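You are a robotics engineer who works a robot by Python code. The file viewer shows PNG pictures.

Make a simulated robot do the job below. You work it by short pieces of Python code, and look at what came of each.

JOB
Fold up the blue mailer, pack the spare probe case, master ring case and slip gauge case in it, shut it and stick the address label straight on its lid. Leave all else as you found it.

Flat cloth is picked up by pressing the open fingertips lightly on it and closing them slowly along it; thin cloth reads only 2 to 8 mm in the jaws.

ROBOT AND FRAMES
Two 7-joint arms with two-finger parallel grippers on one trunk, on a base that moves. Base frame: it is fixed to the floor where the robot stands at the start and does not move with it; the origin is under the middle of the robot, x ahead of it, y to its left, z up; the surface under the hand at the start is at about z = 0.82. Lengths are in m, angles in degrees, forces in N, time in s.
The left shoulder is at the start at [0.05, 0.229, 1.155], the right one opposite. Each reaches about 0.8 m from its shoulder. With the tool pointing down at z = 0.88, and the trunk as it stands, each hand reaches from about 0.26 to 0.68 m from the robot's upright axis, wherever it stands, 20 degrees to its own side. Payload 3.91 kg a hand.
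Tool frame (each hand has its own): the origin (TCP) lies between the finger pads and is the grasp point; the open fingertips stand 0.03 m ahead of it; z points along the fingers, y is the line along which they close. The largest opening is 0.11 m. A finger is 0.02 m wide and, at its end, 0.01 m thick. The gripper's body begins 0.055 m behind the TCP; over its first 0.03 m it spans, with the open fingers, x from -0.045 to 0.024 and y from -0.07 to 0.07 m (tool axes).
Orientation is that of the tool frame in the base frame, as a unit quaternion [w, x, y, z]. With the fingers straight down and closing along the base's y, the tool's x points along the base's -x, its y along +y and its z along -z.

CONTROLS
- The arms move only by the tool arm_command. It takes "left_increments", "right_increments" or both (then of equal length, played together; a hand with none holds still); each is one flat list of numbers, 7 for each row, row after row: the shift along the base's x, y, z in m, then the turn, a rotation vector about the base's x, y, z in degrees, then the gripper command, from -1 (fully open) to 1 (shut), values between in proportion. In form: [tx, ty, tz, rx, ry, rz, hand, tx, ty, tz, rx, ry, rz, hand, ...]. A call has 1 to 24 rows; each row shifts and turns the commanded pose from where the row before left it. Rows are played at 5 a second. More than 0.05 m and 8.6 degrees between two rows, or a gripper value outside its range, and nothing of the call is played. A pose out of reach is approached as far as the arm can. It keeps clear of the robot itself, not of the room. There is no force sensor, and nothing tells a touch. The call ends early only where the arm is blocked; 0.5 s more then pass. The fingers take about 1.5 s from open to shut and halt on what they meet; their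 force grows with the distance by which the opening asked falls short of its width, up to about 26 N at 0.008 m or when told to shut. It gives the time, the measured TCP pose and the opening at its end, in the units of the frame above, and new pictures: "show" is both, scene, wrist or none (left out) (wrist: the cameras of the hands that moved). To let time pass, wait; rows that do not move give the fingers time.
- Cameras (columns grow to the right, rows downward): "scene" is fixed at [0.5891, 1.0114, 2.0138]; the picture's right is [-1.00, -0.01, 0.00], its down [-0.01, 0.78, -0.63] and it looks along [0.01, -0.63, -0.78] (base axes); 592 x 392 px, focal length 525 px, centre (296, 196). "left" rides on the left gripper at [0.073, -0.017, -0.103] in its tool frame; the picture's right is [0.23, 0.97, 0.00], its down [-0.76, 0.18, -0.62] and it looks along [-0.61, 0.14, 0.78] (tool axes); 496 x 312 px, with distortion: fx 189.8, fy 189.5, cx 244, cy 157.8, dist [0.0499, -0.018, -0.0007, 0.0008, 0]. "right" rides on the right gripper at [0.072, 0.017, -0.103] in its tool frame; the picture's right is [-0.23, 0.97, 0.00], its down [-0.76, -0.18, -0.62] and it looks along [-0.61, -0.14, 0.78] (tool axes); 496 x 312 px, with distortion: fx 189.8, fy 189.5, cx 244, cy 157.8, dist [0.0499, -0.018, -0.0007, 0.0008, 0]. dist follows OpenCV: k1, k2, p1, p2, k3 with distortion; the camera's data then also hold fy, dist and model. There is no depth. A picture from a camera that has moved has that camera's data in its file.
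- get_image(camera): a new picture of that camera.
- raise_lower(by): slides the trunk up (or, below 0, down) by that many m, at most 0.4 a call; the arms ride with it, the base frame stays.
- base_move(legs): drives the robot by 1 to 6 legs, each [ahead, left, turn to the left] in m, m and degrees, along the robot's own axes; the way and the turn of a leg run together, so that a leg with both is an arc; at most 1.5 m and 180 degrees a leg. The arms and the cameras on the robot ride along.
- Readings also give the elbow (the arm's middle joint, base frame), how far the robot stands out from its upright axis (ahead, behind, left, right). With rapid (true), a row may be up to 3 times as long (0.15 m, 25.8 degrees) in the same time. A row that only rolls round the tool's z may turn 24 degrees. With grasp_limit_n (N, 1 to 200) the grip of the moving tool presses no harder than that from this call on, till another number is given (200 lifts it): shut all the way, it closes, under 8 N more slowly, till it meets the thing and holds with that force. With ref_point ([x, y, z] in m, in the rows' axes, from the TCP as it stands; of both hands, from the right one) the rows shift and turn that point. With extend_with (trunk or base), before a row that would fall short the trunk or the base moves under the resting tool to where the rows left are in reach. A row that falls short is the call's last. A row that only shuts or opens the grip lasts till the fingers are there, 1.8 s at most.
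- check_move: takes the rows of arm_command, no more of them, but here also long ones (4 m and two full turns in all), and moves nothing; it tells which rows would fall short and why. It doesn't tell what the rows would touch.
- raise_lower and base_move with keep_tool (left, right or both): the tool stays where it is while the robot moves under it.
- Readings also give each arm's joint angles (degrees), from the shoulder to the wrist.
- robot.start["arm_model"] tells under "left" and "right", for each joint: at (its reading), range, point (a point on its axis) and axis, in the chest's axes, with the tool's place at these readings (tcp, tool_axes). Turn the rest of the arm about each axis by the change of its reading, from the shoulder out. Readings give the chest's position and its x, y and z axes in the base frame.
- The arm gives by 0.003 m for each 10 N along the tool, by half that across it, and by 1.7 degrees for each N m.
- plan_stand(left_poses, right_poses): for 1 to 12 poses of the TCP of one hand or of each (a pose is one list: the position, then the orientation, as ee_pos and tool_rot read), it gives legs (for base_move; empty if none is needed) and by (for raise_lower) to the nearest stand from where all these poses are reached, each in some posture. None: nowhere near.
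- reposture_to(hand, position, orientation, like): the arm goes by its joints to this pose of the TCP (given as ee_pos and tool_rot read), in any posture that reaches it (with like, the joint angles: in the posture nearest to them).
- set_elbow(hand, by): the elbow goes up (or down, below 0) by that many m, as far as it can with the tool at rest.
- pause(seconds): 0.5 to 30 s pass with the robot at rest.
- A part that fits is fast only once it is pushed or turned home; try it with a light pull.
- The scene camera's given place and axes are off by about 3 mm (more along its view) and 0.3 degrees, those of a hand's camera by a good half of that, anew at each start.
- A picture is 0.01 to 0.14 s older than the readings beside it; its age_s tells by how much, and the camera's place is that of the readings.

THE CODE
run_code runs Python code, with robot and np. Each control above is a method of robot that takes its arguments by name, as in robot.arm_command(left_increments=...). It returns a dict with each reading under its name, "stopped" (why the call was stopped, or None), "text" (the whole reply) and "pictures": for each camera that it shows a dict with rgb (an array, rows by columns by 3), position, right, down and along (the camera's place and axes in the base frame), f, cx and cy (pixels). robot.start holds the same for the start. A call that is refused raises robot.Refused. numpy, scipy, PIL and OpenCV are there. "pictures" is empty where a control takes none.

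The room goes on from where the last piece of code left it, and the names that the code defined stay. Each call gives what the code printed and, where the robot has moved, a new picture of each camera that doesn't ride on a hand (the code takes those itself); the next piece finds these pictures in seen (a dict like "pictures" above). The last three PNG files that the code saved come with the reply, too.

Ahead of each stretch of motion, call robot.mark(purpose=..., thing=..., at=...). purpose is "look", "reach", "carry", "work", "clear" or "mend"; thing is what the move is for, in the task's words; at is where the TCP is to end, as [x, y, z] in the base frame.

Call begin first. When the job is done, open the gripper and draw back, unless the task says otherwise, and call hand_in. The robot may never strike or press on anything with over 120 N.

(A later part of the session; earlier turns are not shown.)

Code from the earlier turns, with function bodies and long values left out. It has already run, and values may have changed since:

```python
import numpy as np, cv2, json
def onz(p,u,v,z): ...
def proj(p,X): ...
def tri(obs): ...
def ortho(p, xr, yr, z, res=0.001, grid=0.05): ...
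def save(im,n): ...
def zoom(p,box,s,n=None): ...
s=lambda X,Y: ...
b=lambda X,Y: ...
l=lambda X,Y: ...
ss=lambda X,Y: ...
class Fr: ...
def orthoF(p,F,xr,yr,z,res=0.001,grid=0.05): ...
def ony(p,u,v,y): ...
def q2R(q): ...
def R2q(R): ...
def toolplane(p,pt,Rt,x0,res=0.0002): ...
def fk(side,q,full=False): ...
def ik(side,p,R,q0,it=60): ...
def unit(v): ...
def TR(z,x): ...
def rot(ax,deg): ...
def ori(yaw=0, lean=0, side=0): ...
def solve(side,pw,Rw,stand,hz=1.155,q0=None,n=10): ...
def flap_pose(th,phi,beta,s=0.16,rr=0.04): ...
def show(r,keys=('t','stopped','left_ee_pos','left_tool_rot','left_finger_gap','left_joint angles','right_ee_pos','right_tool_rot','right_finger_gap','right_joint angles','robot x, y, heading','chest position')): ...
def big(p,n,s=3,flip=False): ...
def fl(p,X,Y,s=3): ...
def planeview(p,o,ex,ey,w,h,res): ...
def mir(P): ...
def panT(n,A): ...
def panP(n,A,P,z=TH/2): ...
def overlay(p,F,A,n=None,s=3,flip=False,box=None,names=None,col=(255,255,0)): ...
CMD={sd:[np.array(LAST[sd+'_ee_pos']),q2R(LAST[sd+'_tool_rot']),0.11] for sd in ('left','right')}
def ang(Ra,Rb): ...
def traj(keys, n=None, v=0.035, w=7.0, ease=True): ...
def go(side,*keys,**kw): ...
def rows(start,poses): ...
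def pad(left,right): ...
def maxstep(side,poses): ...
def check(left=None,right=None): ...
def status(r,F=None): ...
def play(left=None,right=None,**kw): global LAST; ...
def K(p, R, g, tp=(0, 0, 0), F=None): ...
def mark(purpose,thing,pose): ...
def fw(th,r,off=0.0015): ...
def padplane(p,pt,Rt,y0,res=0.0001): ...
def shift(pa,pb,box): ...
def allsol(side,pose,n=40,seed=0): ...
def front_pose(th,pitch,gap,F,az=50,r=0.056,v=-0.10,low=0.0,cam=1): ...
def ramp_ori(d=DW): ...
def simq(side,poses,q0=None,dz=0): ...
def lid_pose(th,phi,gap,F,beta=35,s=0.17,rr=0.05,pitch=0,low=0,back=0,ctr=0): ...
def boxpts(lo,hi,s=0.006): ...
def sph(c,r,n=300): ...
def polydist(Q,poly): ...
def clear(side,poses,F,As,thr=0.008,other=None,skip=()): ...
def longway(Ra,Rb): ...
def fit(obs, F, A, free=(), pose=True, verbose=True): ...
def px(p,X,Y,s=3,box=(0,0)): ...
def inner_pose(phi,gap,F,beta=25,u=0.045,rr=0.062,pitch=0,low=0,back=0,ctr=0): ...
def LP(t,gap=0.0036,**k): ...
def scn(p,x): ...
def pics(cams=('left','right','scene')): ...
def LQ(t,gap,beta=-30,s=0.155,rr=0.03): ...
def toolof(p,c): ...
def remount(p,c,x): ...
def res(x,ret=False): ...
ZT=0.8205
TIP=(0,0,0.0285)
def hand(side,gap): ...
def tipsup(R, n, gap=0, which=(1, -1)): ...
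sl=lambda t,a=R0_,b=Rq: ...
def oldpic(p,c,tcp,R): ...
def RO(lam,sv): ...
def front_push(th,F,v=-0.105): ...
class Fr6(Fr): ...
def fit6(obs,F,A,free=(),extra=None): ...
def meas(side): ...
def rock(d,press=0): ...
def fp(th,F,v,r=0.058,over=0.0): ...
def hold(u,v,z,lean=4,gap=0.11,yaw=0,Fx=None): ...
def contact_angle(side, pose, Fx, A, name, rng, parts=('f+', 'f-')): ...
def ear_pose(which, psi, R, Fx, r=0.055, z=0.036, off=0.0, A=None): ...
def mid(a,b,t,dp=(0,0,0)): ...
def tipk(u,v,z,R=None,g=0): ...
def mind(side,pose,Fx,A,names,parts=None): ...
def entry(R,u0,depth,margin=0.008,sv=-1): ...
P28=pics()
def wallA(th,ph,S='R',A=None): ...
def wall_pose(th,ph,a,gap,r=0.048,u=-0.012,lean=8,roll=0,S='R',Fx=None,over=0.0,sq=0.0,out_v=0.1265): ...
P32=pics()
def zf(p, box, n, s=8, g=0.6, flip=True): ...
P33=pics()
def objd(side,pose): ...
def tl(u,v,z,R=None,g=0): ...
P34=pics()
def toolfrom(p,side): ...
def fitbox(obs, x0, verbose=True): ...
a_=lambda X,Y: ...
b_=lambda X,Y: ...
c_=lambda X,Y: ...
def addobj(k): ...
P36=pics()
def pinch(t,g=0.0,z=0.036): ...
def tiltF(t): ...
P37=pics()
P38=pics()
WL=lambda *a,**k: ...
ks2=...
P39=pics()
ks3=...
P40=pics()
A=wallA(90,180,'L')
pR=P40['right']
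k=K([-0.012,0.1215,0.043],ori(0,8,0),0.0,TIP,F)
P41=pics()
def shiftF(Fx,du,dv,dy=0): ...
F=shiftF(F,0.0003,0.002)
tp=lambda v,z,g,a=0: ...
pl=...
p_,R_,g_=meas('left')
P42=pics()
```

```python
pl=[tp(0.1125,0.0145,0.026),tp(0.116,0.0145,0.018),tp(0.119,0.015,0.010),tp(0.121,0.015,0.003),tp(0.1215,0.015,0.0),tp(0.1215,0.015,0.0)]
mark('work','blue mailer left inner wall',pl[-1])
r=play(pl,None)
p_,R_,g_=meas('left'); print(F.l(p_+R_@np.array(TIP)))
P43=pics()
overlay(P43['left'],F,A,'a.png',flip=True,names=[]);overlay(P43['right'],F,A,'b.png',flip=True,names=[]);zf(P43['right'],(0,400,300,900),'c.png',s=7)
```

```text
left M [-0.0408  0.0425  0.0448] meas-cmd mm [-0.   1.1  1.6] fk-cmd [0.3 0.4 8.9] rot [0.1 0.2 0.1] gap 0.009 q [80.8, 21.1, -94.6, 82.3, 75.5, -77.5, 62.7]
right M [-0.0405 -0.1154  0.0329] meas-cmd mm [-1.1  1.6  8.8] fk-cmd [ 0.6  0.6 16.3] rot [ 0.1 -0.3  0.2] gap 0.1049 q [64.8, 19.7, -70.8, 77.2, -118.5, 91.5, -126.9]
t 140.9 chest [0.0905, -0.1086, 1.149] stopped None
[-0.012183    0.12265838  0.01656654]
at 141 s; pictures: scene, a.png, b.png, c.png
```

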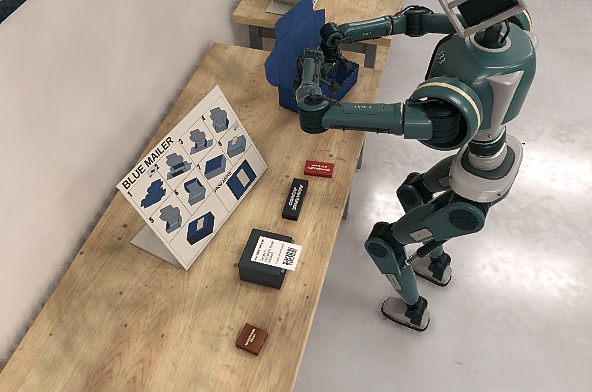

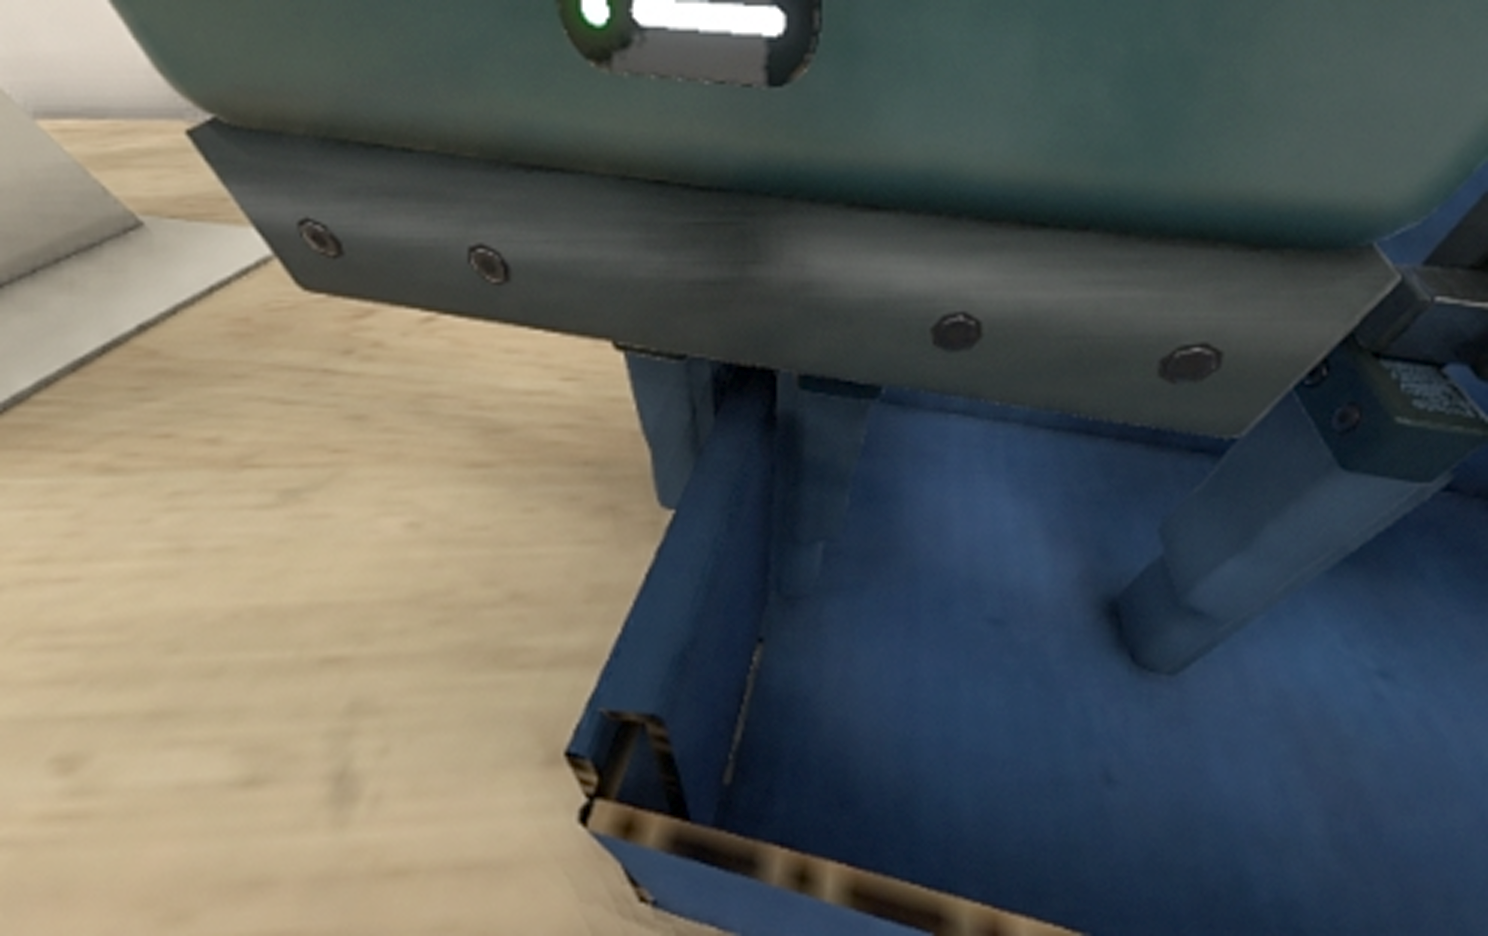

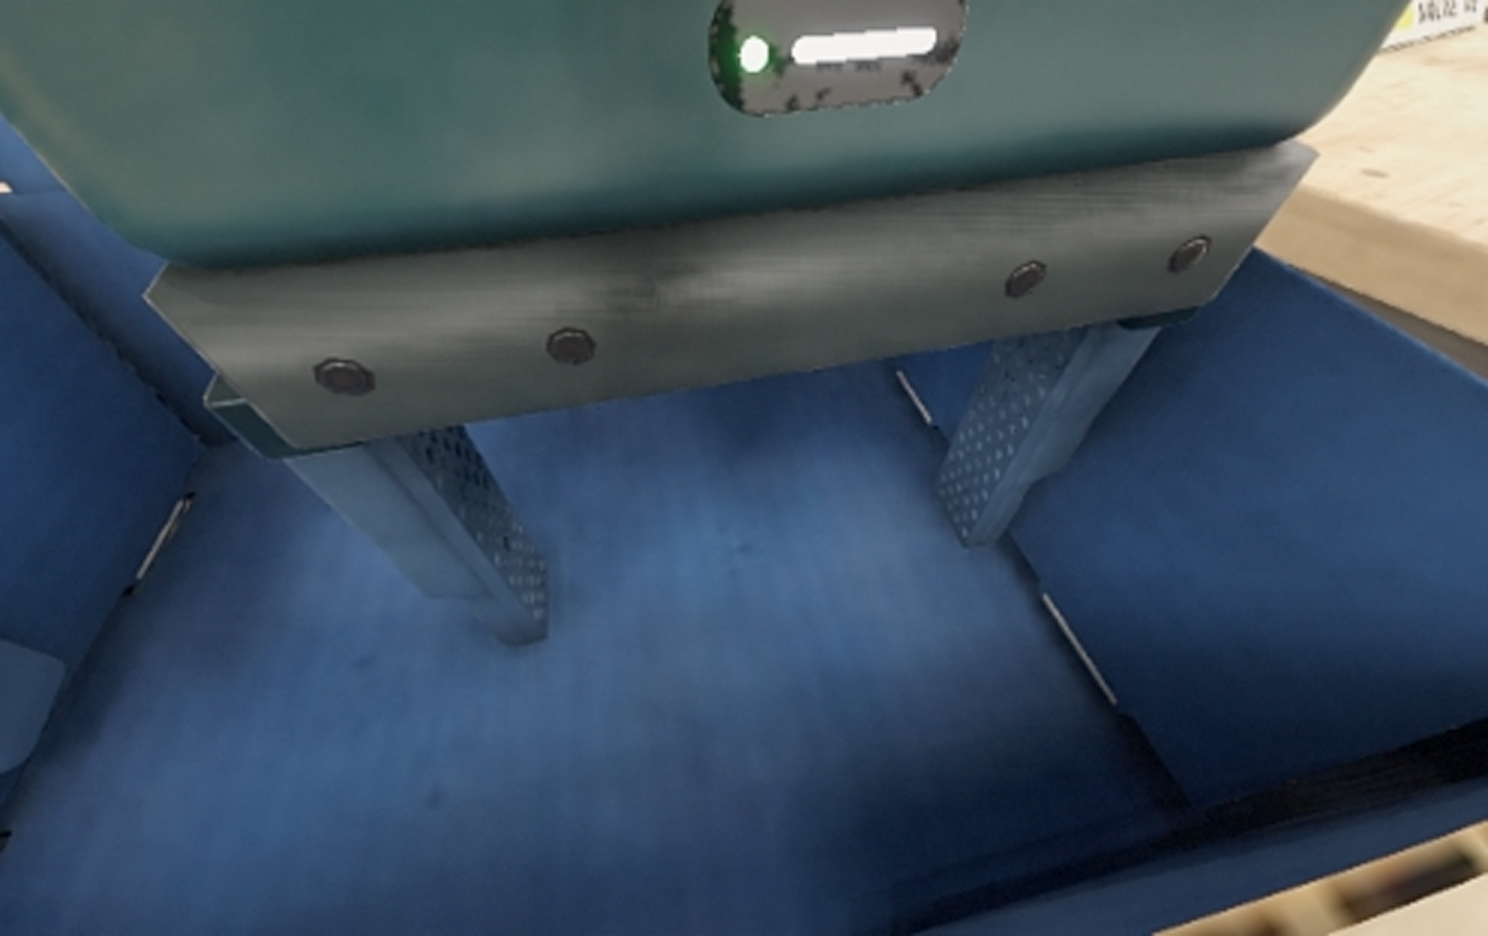

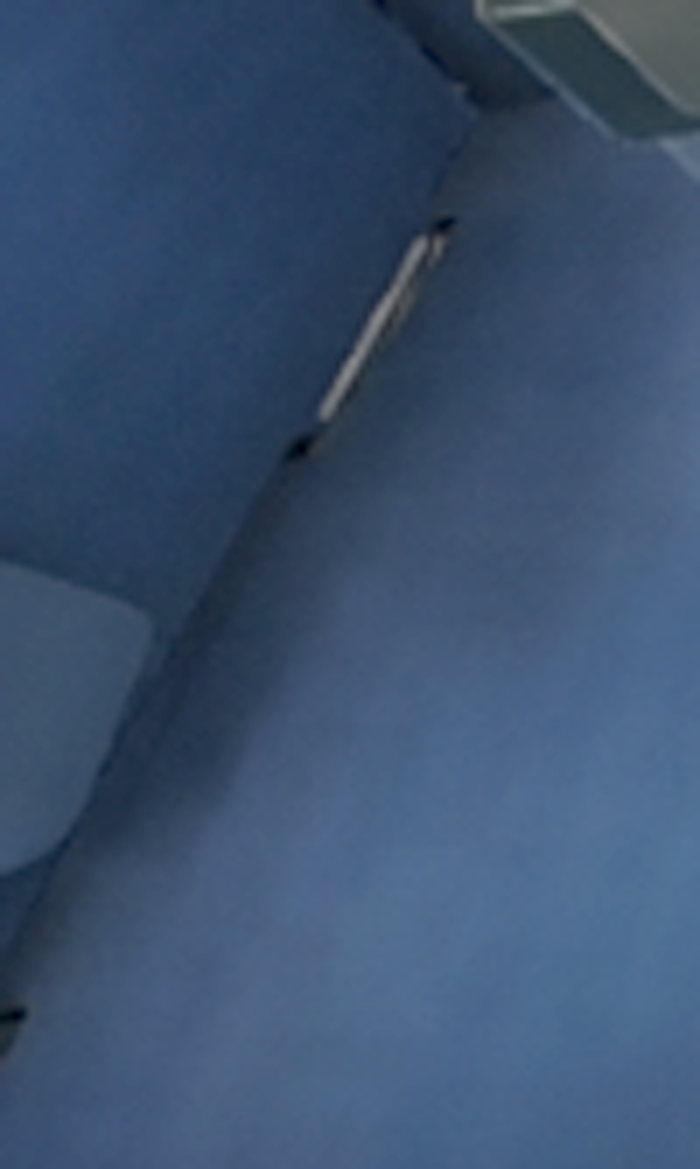

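```python
pl=[tp(0.122,z,0.0) for z in (0.012,0.008,0.005,0.003,0.003,0.003)]
mark('work','blue mailer left inner wall',pl[-1])
r=play(pl,None)
p_,R_,g_=meas('left'); print(F.l(p_+R_@np.array(TIP)))
P44=pics()
def zs(ps,box,n,s=12,g=0.6):
    ims=[]
    for p in ps:
        im=p['rgb'][::-1,::-1]; x0,y0,x1,y1=[int(v/3) for v in box]
        ims.append(cv2.resize(np.ascontiguousarray(im[y0:y1,x0:x1]),None,fx=s,fy=s,interpolation=cv2.INTER_CUBIC))
    save((255*(np.hstack(ims)/255.)**g).astype(np.uint8),n)
zs([P39['right'],P43['right'],P44['right']],(102,450,222,630),'a.png'); zs([P43['left'],P44['left']],(540,600,810,900),'b.png',s=8)
```

```text
left M [-0.041   0.0412  0.043 ] meas-cmd mm [-0.3 -0.6 11.8] fk-cmd [ 2.4 -0.3 20.4] rot [-0.   0.1  0.1] gap 0.0089 q [80.5, 21.0, -94.4, 81.9, 75.2, -77.3, 62.5]
right M [-0.0406 -0.1154  0.033 ] meas-cmd mm [-1.2  1.6  8.9] fk-cmd [ 2.2  0.4 16.5] rot [ 0.1 -0.5  0.2] gap 0.1049 q [64.8, 19.7, -70.9, 77.1, -118.7, 91.2, -126.9]
t 142.2 chest [0.0904, -0.109, 1.1505] stopped None
[-0.01232021  0.12133223  0.01476864]
at 142 s; pictures: scene, a.png, b.png
```

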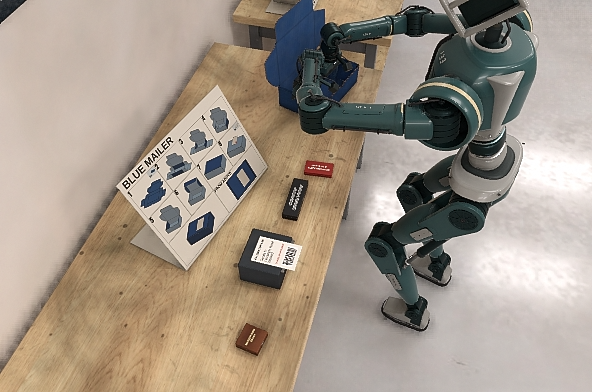

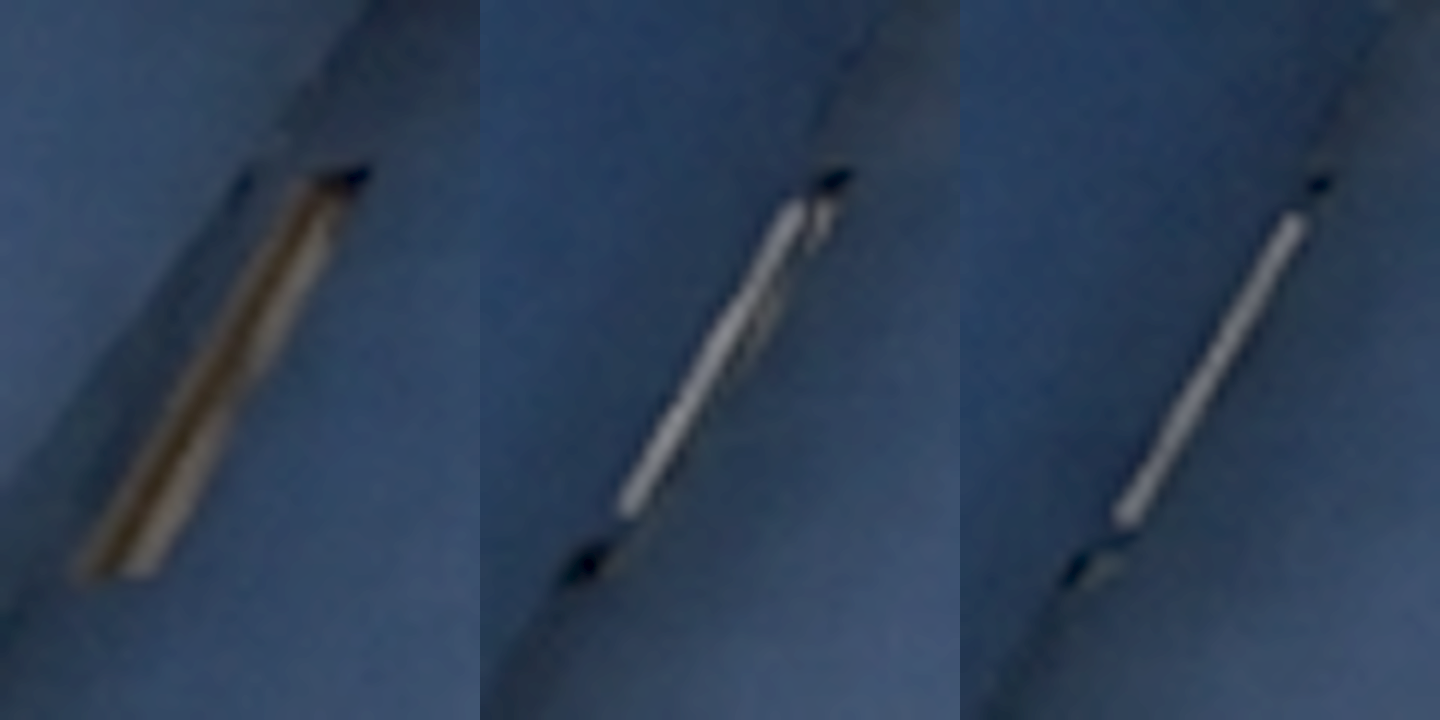

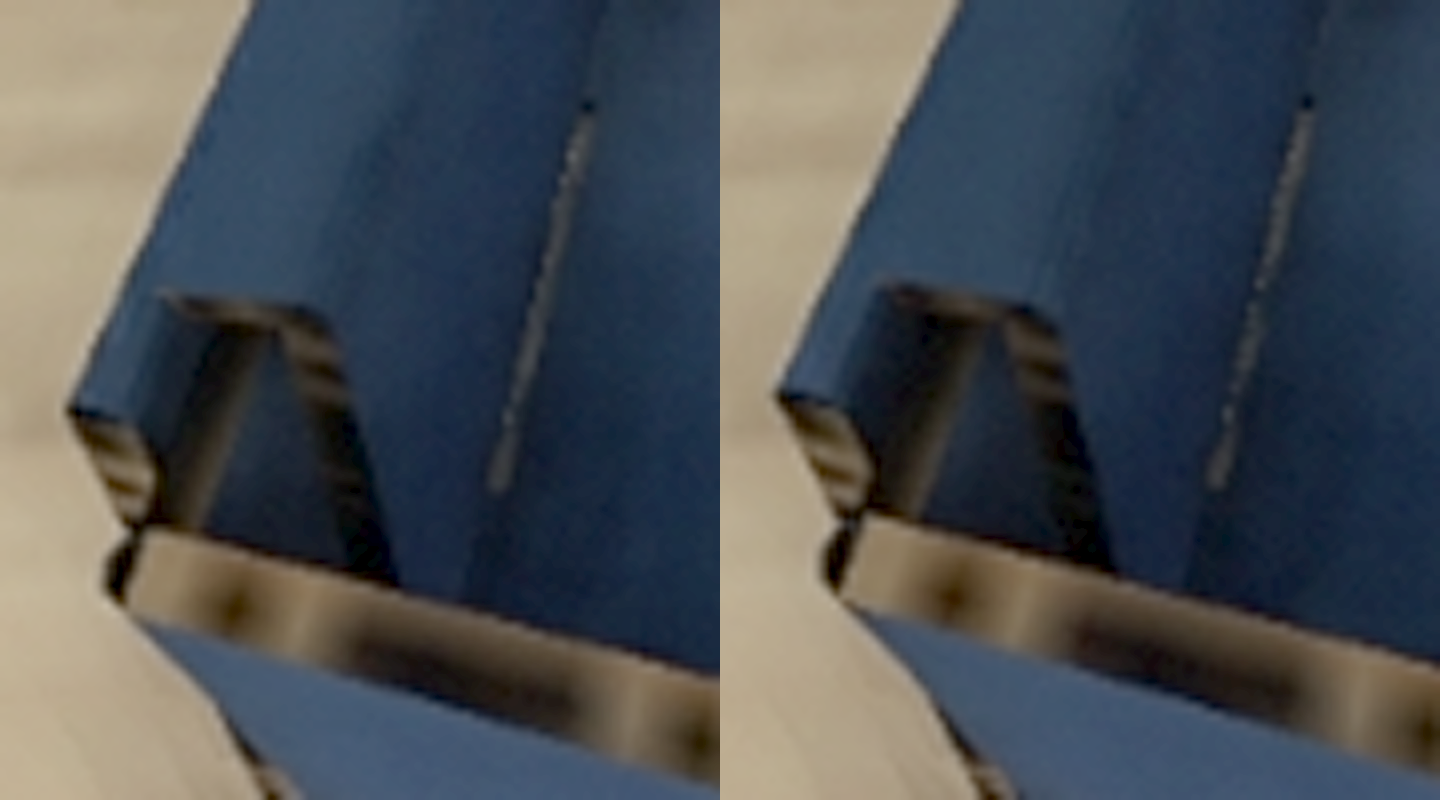

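```python
pl=[tp(0.1215,0.008,0.005),tp(0.1215,0.013,0.010),tp(0.121,0.015,0.016),tp(0.121,0.015,0.02)]
mark('clear','blue mailer left side wall',pl[-1])
r=play(pl,None)
P45=pics()
zs([P43['right'],P44['right'],P45['right']],(102,450,222,630),'a.png'); zs([P44['left'],P45['left']],(540,600,810,900),'b.png',s=8)
overlay(P45['right'],F,A,'c.png',flip=True,names=[])
```

```text
left M [-0.0417  0.0425  0.0436] meas-cmd mm [-0.9  1.6  0.4] fk-cmd [0.  0.5 8.4] rot [ 0.  -0.1  0.2] gap 0.02 q [80.5, 21.2, -94.3, 82.6, 74.9, -77.5, 63.0]
right M [-0.0405 -0.1154  0.0329] meas-cmd mm [-1.   1.5  8.8] fk-cmd [ 0.5  0.5 16.2] rot [ 0.1 -0.1  0.2] gap 0.1049 q [64.8, 19.7, -70.8, 77.2, -118.5, 91.5, -126.9]
t 143.4 chest [0.0918, -0.1078, 1.1512] stopped None
at 143 s; pictures: scene, a.png, b.png, c.png
```

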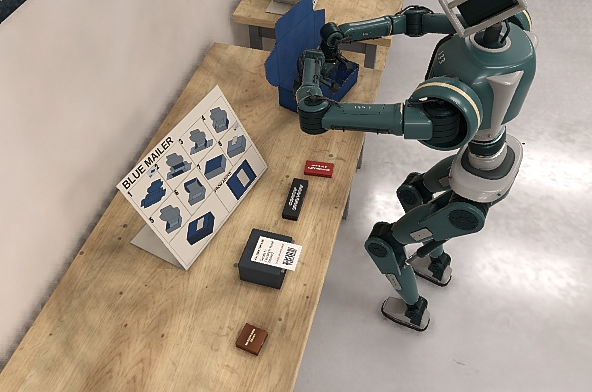

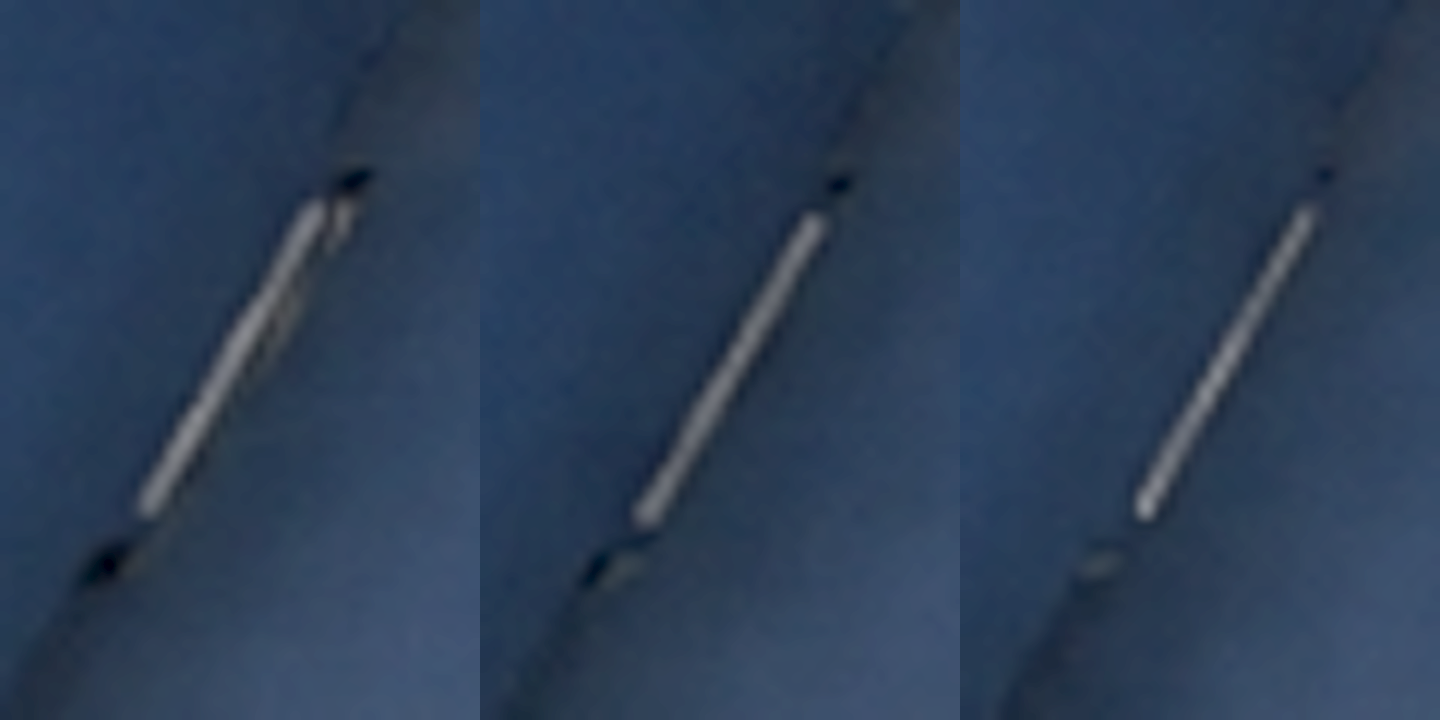

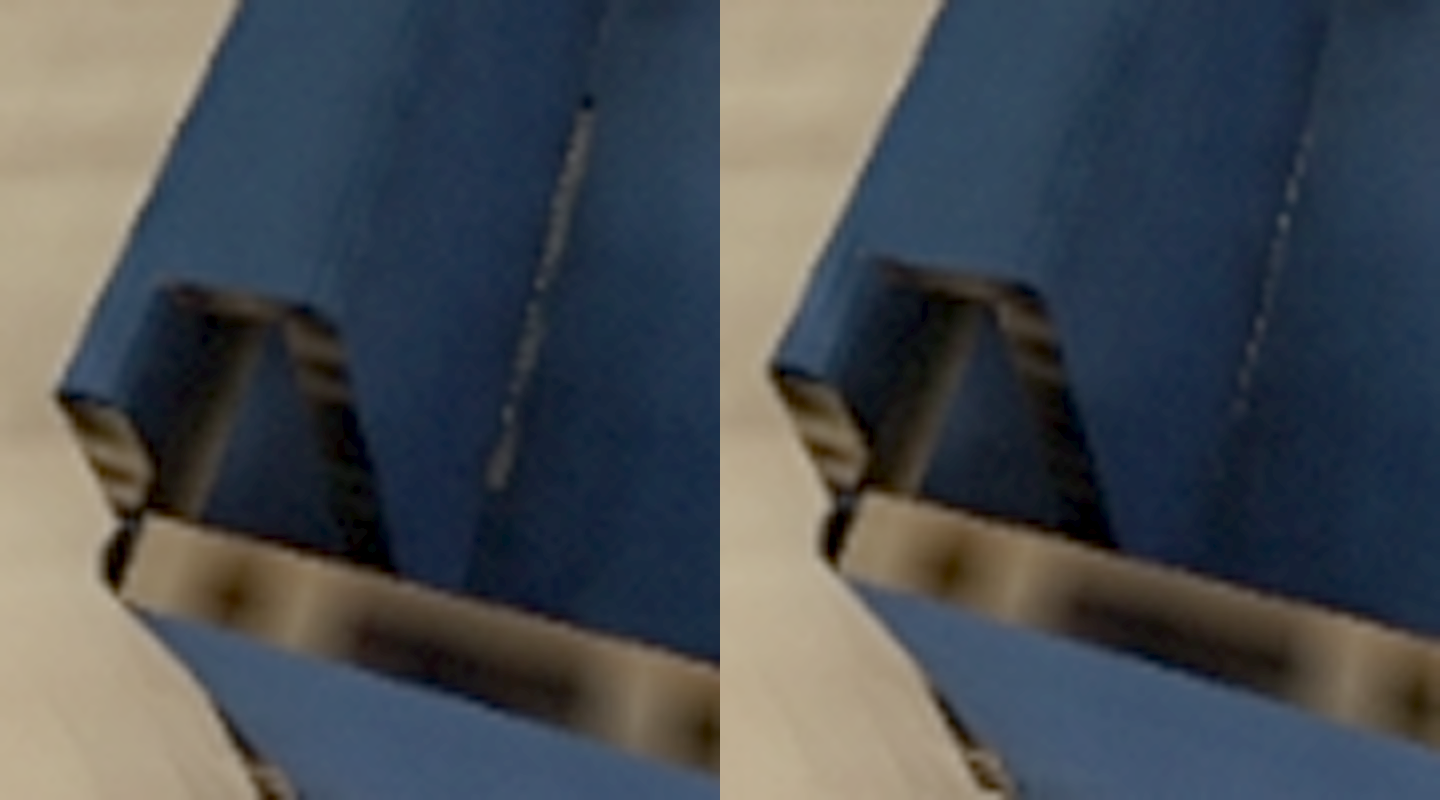

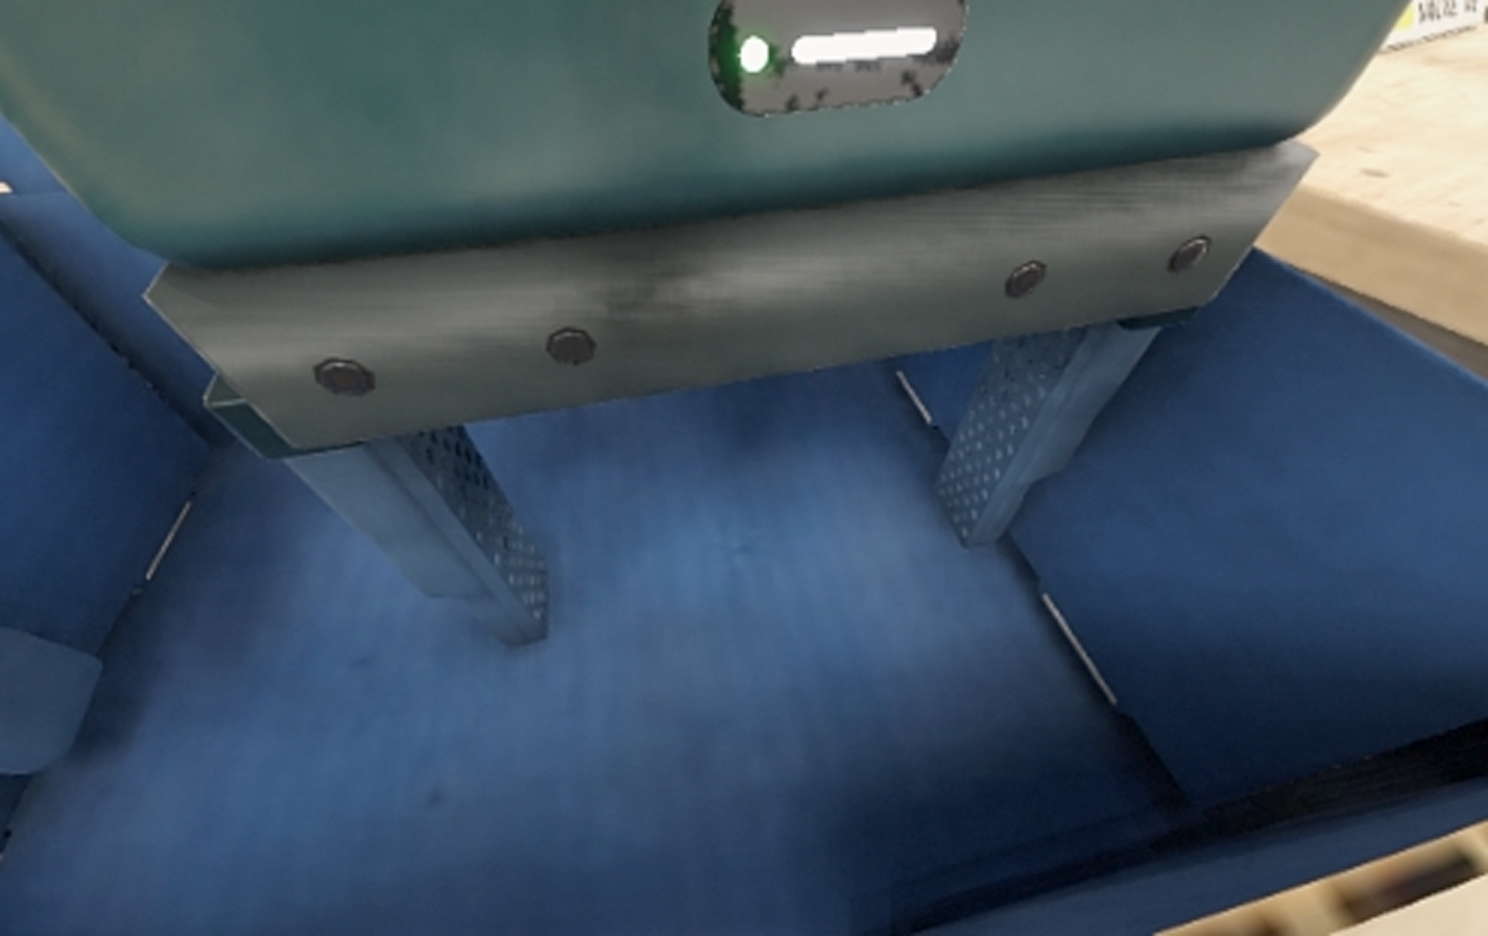

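```python
zs([P28['left'],P32['left'],P33['left']],(1302,450,1422,630),'a.png')
zs([P34['right'],P36['right'],P38['right'],P39['right']],(1092,560,1227,740),'b.png',s=8)
zs([P37['left']],(870,620,1020,800),'c.png',s=16)
```

```text
at 143 s; pictures: a.png, b.png, c.png
```

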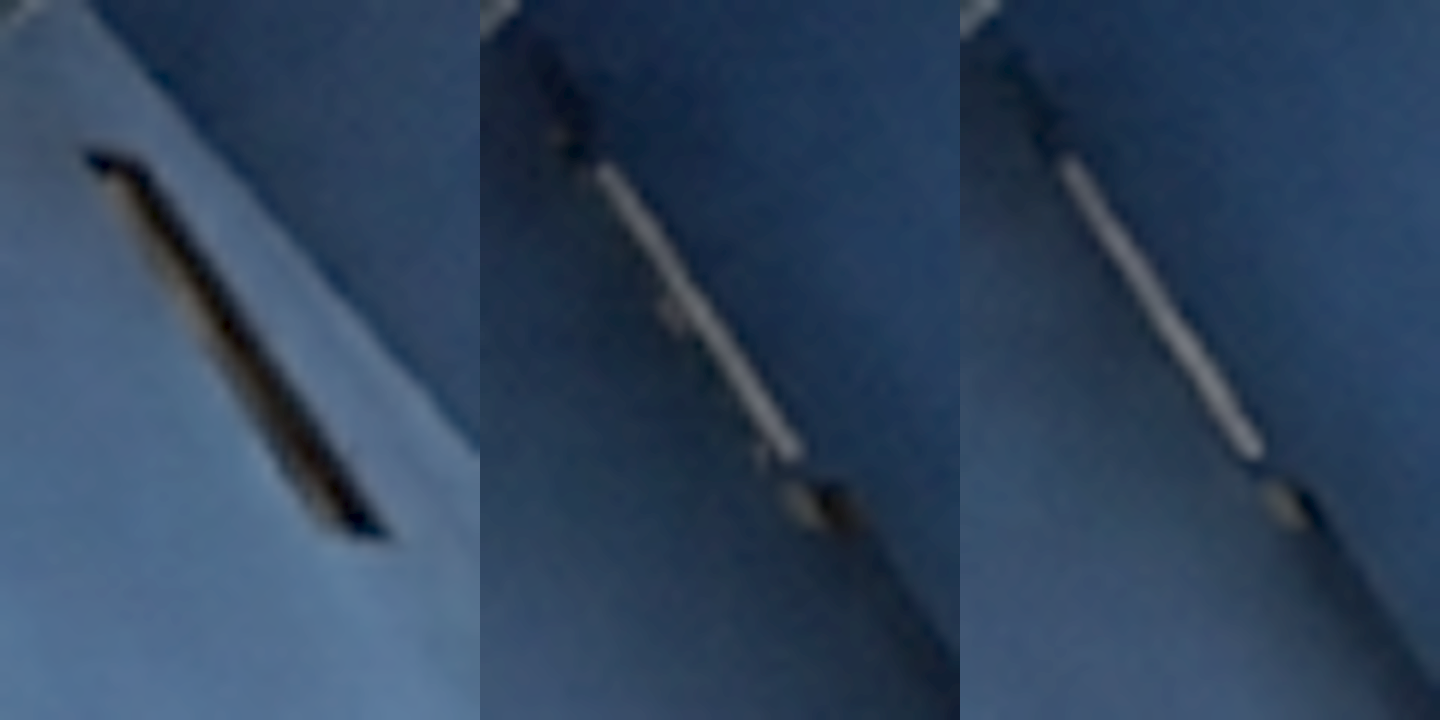

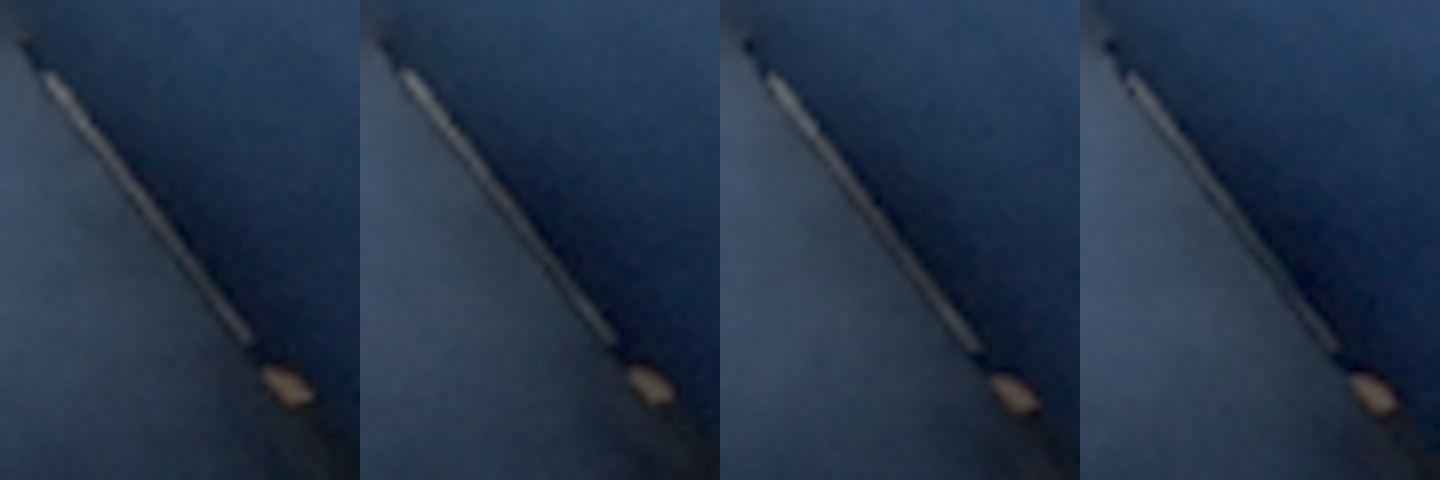

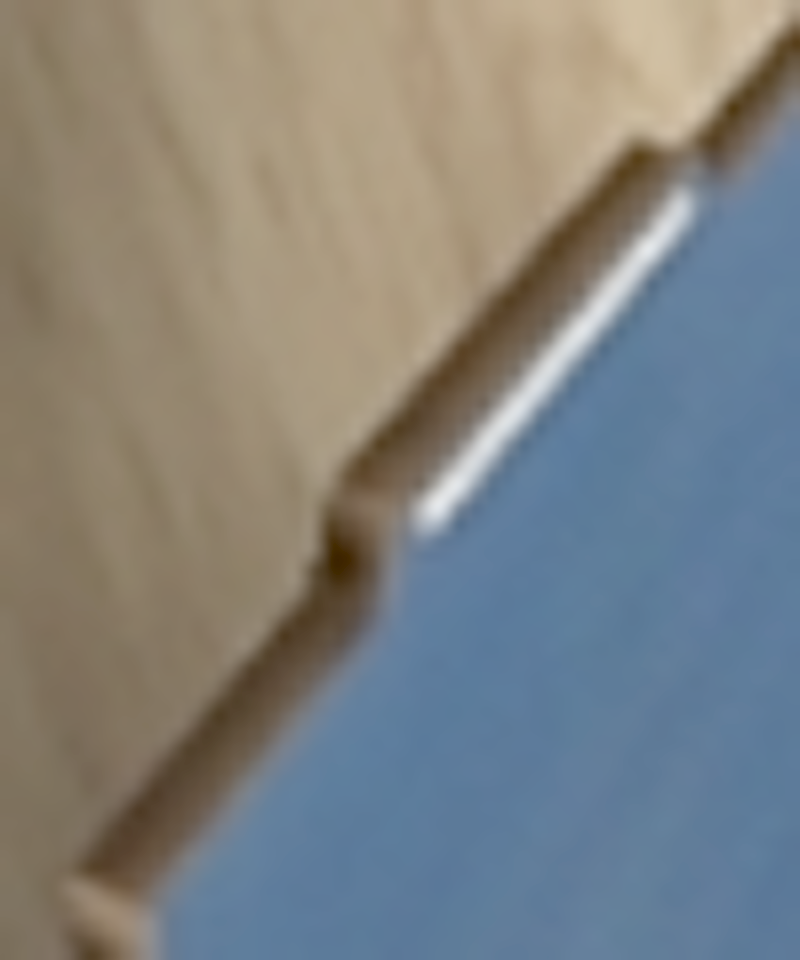

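```python
p_,R_,g_=meas('right'); c0=F.l(p_+R_@np.array([0,-(g_/2+0.0095),0.0285])); print(c0)
pc,Rc_,gc=CMD['right']; print(F.l(pc+Rc_@np.array([0,-(gc/2+0.0095),0.0285])))
def rk(v,z,g,sd): return K([-0.002,v,z],ori(0,4,sd),g,(0,-(g/2+0.0095),0.0285),F)
v0=c0[1]-0.001
pr=[rk(v0,0.002,0.102,0),rk(v0,0.009,0.09,-1),rk(v0,0.013,0.076,-3),rk(v0,0.015,0.062,-5),rk(v0-0.002,0.015,0.048,-7),rk(v0-0.005,0.015,0.034,-9),rk(v0-0.009,0.015,0.02,-11),rk(-0.114,0.014,0.008,-12),rk(-0.119,0.014,0.0,-12),rk(-0.1225,0.014,0.0,-12),rk(-0.1225,0.014,0.0,-12)]
pl=[tp(0.1215,0.015,0.008),tp(0.1215,0.013,0.0),tp(0.1215,0.011,0.0)]
check(pl,pr)
print([mind('right',k,F,wallA(90,180),['base','tR','iR']).round(3).tolist() for k in pr])
clear('right',pr,F,wallA(90,180,'L'),thr=0.01,other=[pl[-1]],skip=('base','iR','table'))
```

```text
[-0.00376809 -0.09689345  0.00436766]
[-0.00291422 -0.09896484 -0.00433731]
11 rows {'left': (np.float64(0.002), np.float64(0.0)), 'right': (np.float64(0.0126), np.float64(2.0))}
every row is in reach
[[-0.001, 0.011, 0.011], [0.003, 0.013, 0.013], [0.004, 0.016, 0.016], [0.004, 0.019, 0.017], [0.003, 0.019, 0.016], [0.003, 0.019, 0.013], [0.004, 0.017, 0.009], [0.005, 0.011, 0.002], [0.006, 0.006, -0.001], [0.006, 0.003, -0.001], [0.006, 0.003, -0.001]]
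   right ('f-', 'eBR') rows 7 - 10 min (9, -1)
   right ('f-', 'eFR') rows 7 - 10 min (9, -1)
   right ('f-', 'sR') rows 7 - 10 min (9, 1)
   right ('f-', 'tR') rows 8 - 10 min (9, 3)
   right ('f+', 'eBR') rows 9 - 10 min (9, 8)
   right ('f+', 'eFR') rows 9 - 10 min (9, 8)
at 143 s; pictures: scene
```

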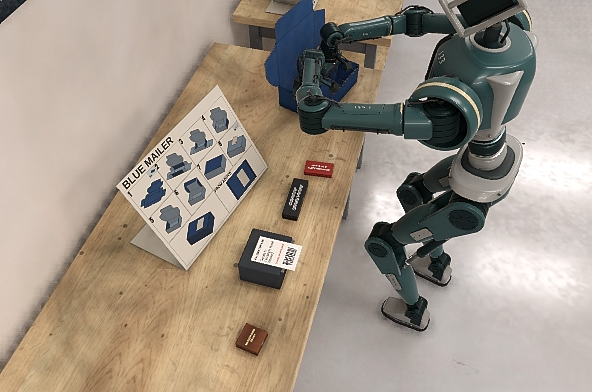

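```python
pr=[rk(v0,0.002,0.102,0),rk(v0,0.009,0.09,-1),rk(v0,0.013,0.076,-3),rk(v0,0.015,0.062,-5),rk(v0-0.002,0.016,0.048,-8),rk(v0-0.005,0.016,0.034,-11),rk(v0-0.009,0.016,0.02,-13),rk(-0.114,0.015,0.008,-14),rk(-0.119,0.014,0.0,-14),rk(-0.122,0.014,0.0,-14),rk(-0.122,0.014,0.0,-14)]
mark('mend','blue mailer right inner wall',pr[-1])
r=play(pl,pr)
p_,R_,g_=meas('right'); print(F.l(p_+R_@np.array([0,-(g_/2+0.0095),0.0285])))
P46=pics()
overlay(P46['left'],F,A,'a.png',flip=True,names=[]);overlay(P46['right'],F,A,'b.png',flip=True,names=[])
```

```text
left M [-0.0392  0.0399  0.0441] meas-cmd mm [ 1.5 -1.5  4.9] fk-cmd [ 0.4 -1.9 11.8] rot [-0.2 -0.2  0. ] gap 0.0091 q [80.4, 20.9, -94.2, 82.3, 74.8, -77.4, 62.8]
right M [-0.0444 -0.1862  0.0405] meas-cmd mm [-1.7  0.2  1.2] fk-cmd [-0.7  0.9  8. ] rot [1.  0.  0.4] gap 0.0 q [68.4, 24.7, -76.3, 79.6, -121.1, 98.6, -128.4]
t 145.8 chest [0.0922, -0.1083, 1.1512] stopped None
[-0.00363332 -0.12146666  0.01492941]
at 146 s; pictures: scene, a.png, b.png
```

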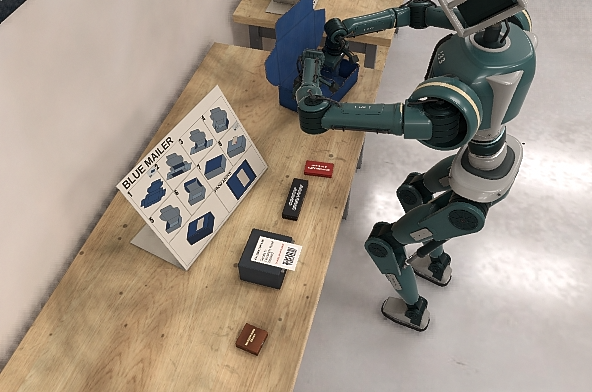

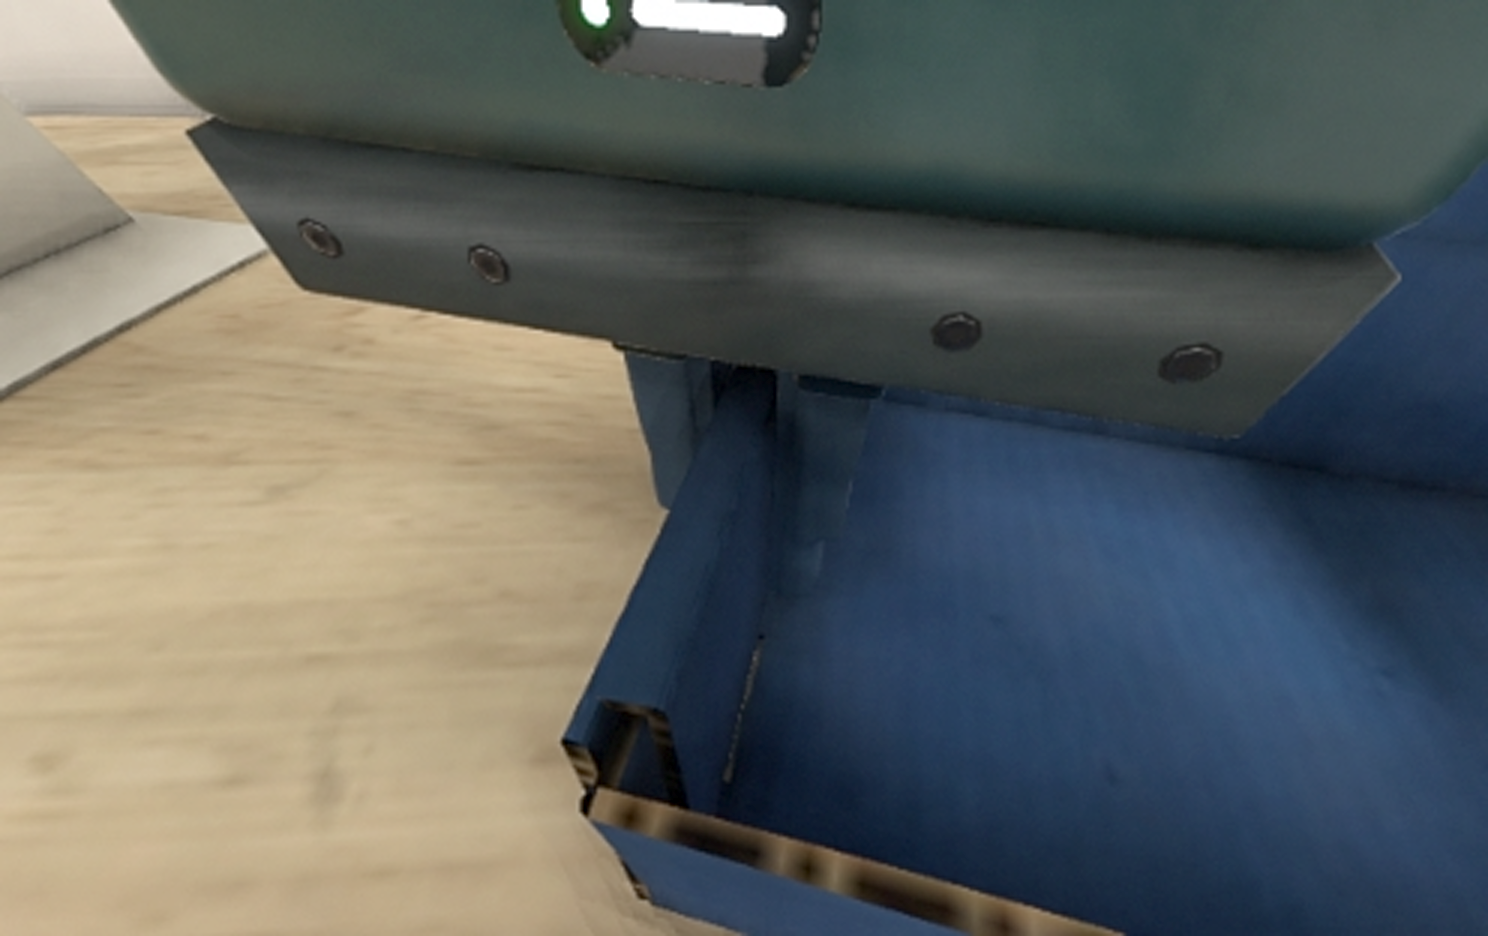

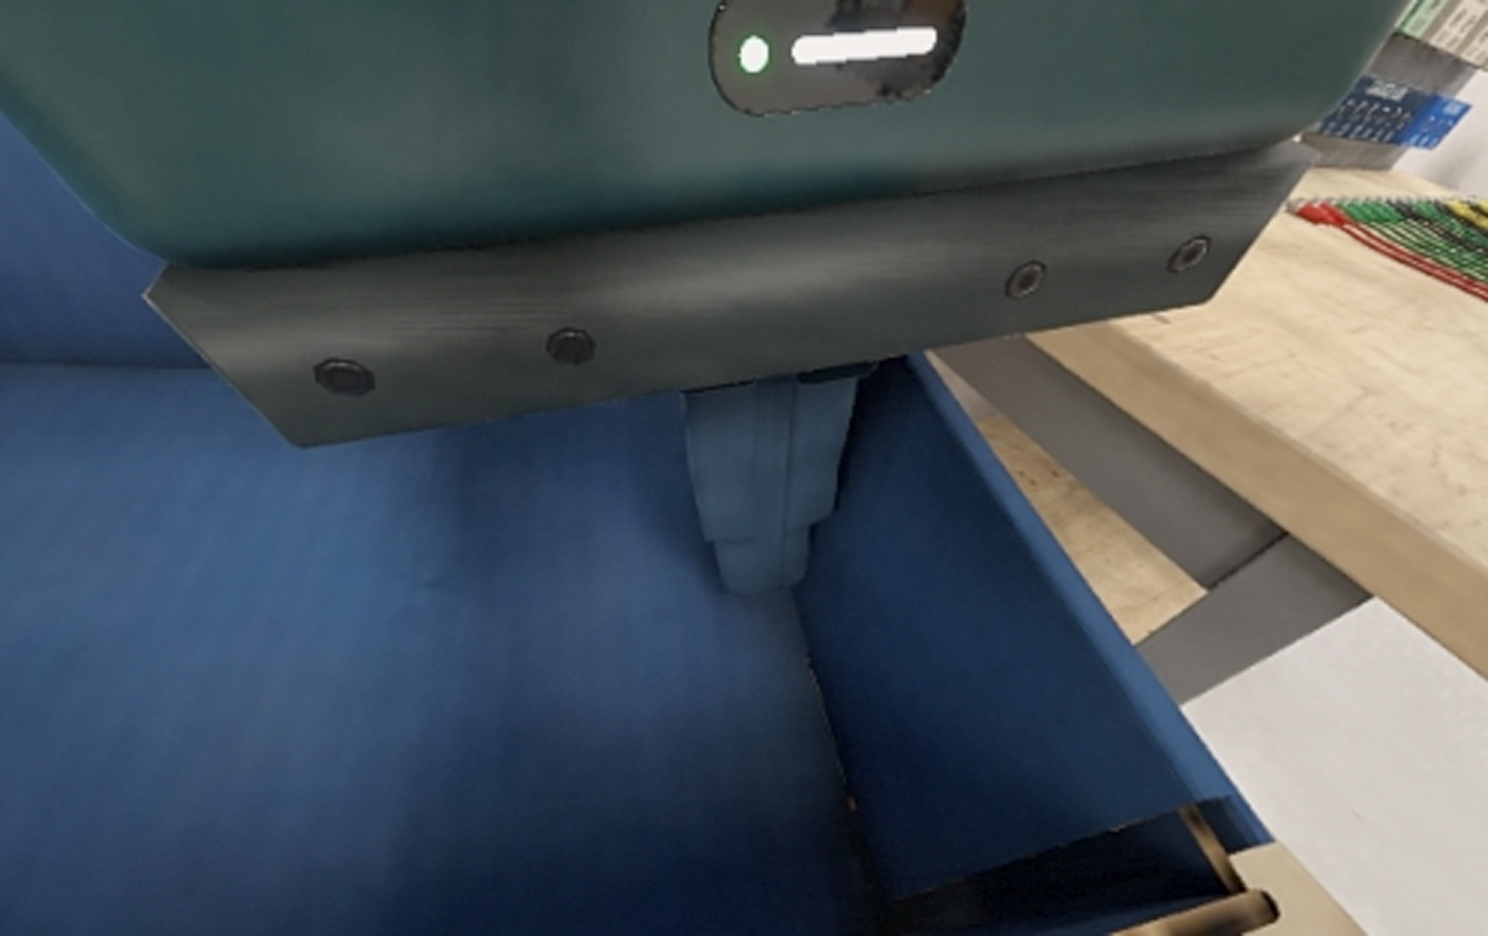

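```python
zs([P46['right']],(720,560,960,900),'a.png',s=10,g=0.5)
pR=P46['right']
for X,Y in ((808,655),(846,785),(852,803),(897,898),(1178,806),(1230,798),(1272,843),(1275,905)): print(F.l(onz(*fl(pR,X,Y),ZT+(0.003 if X<1000 else 0.079))).round(4))
overlay(P46['scene'],F,wallA(90,180,'L'),'c.png',s=6,box=(180,0,430,200),names=[])
```

```text
[-0.0272 -0.1226  0.003 ]
[-0.0563 -0.1225  0.003 ]
[-0.0597 -0.1226  0.003 ]
[-0.0762 -0.126   0.003 ]
[-0.079  -0.1229  0.079 ]
[-0.0794 -0.1294  0.079 ]
[-0.0834 -0.1306  0.079 ]
[-0.0874 -0.1264  0.079 ]
at 146 s; pictures: a.png, c.png
```

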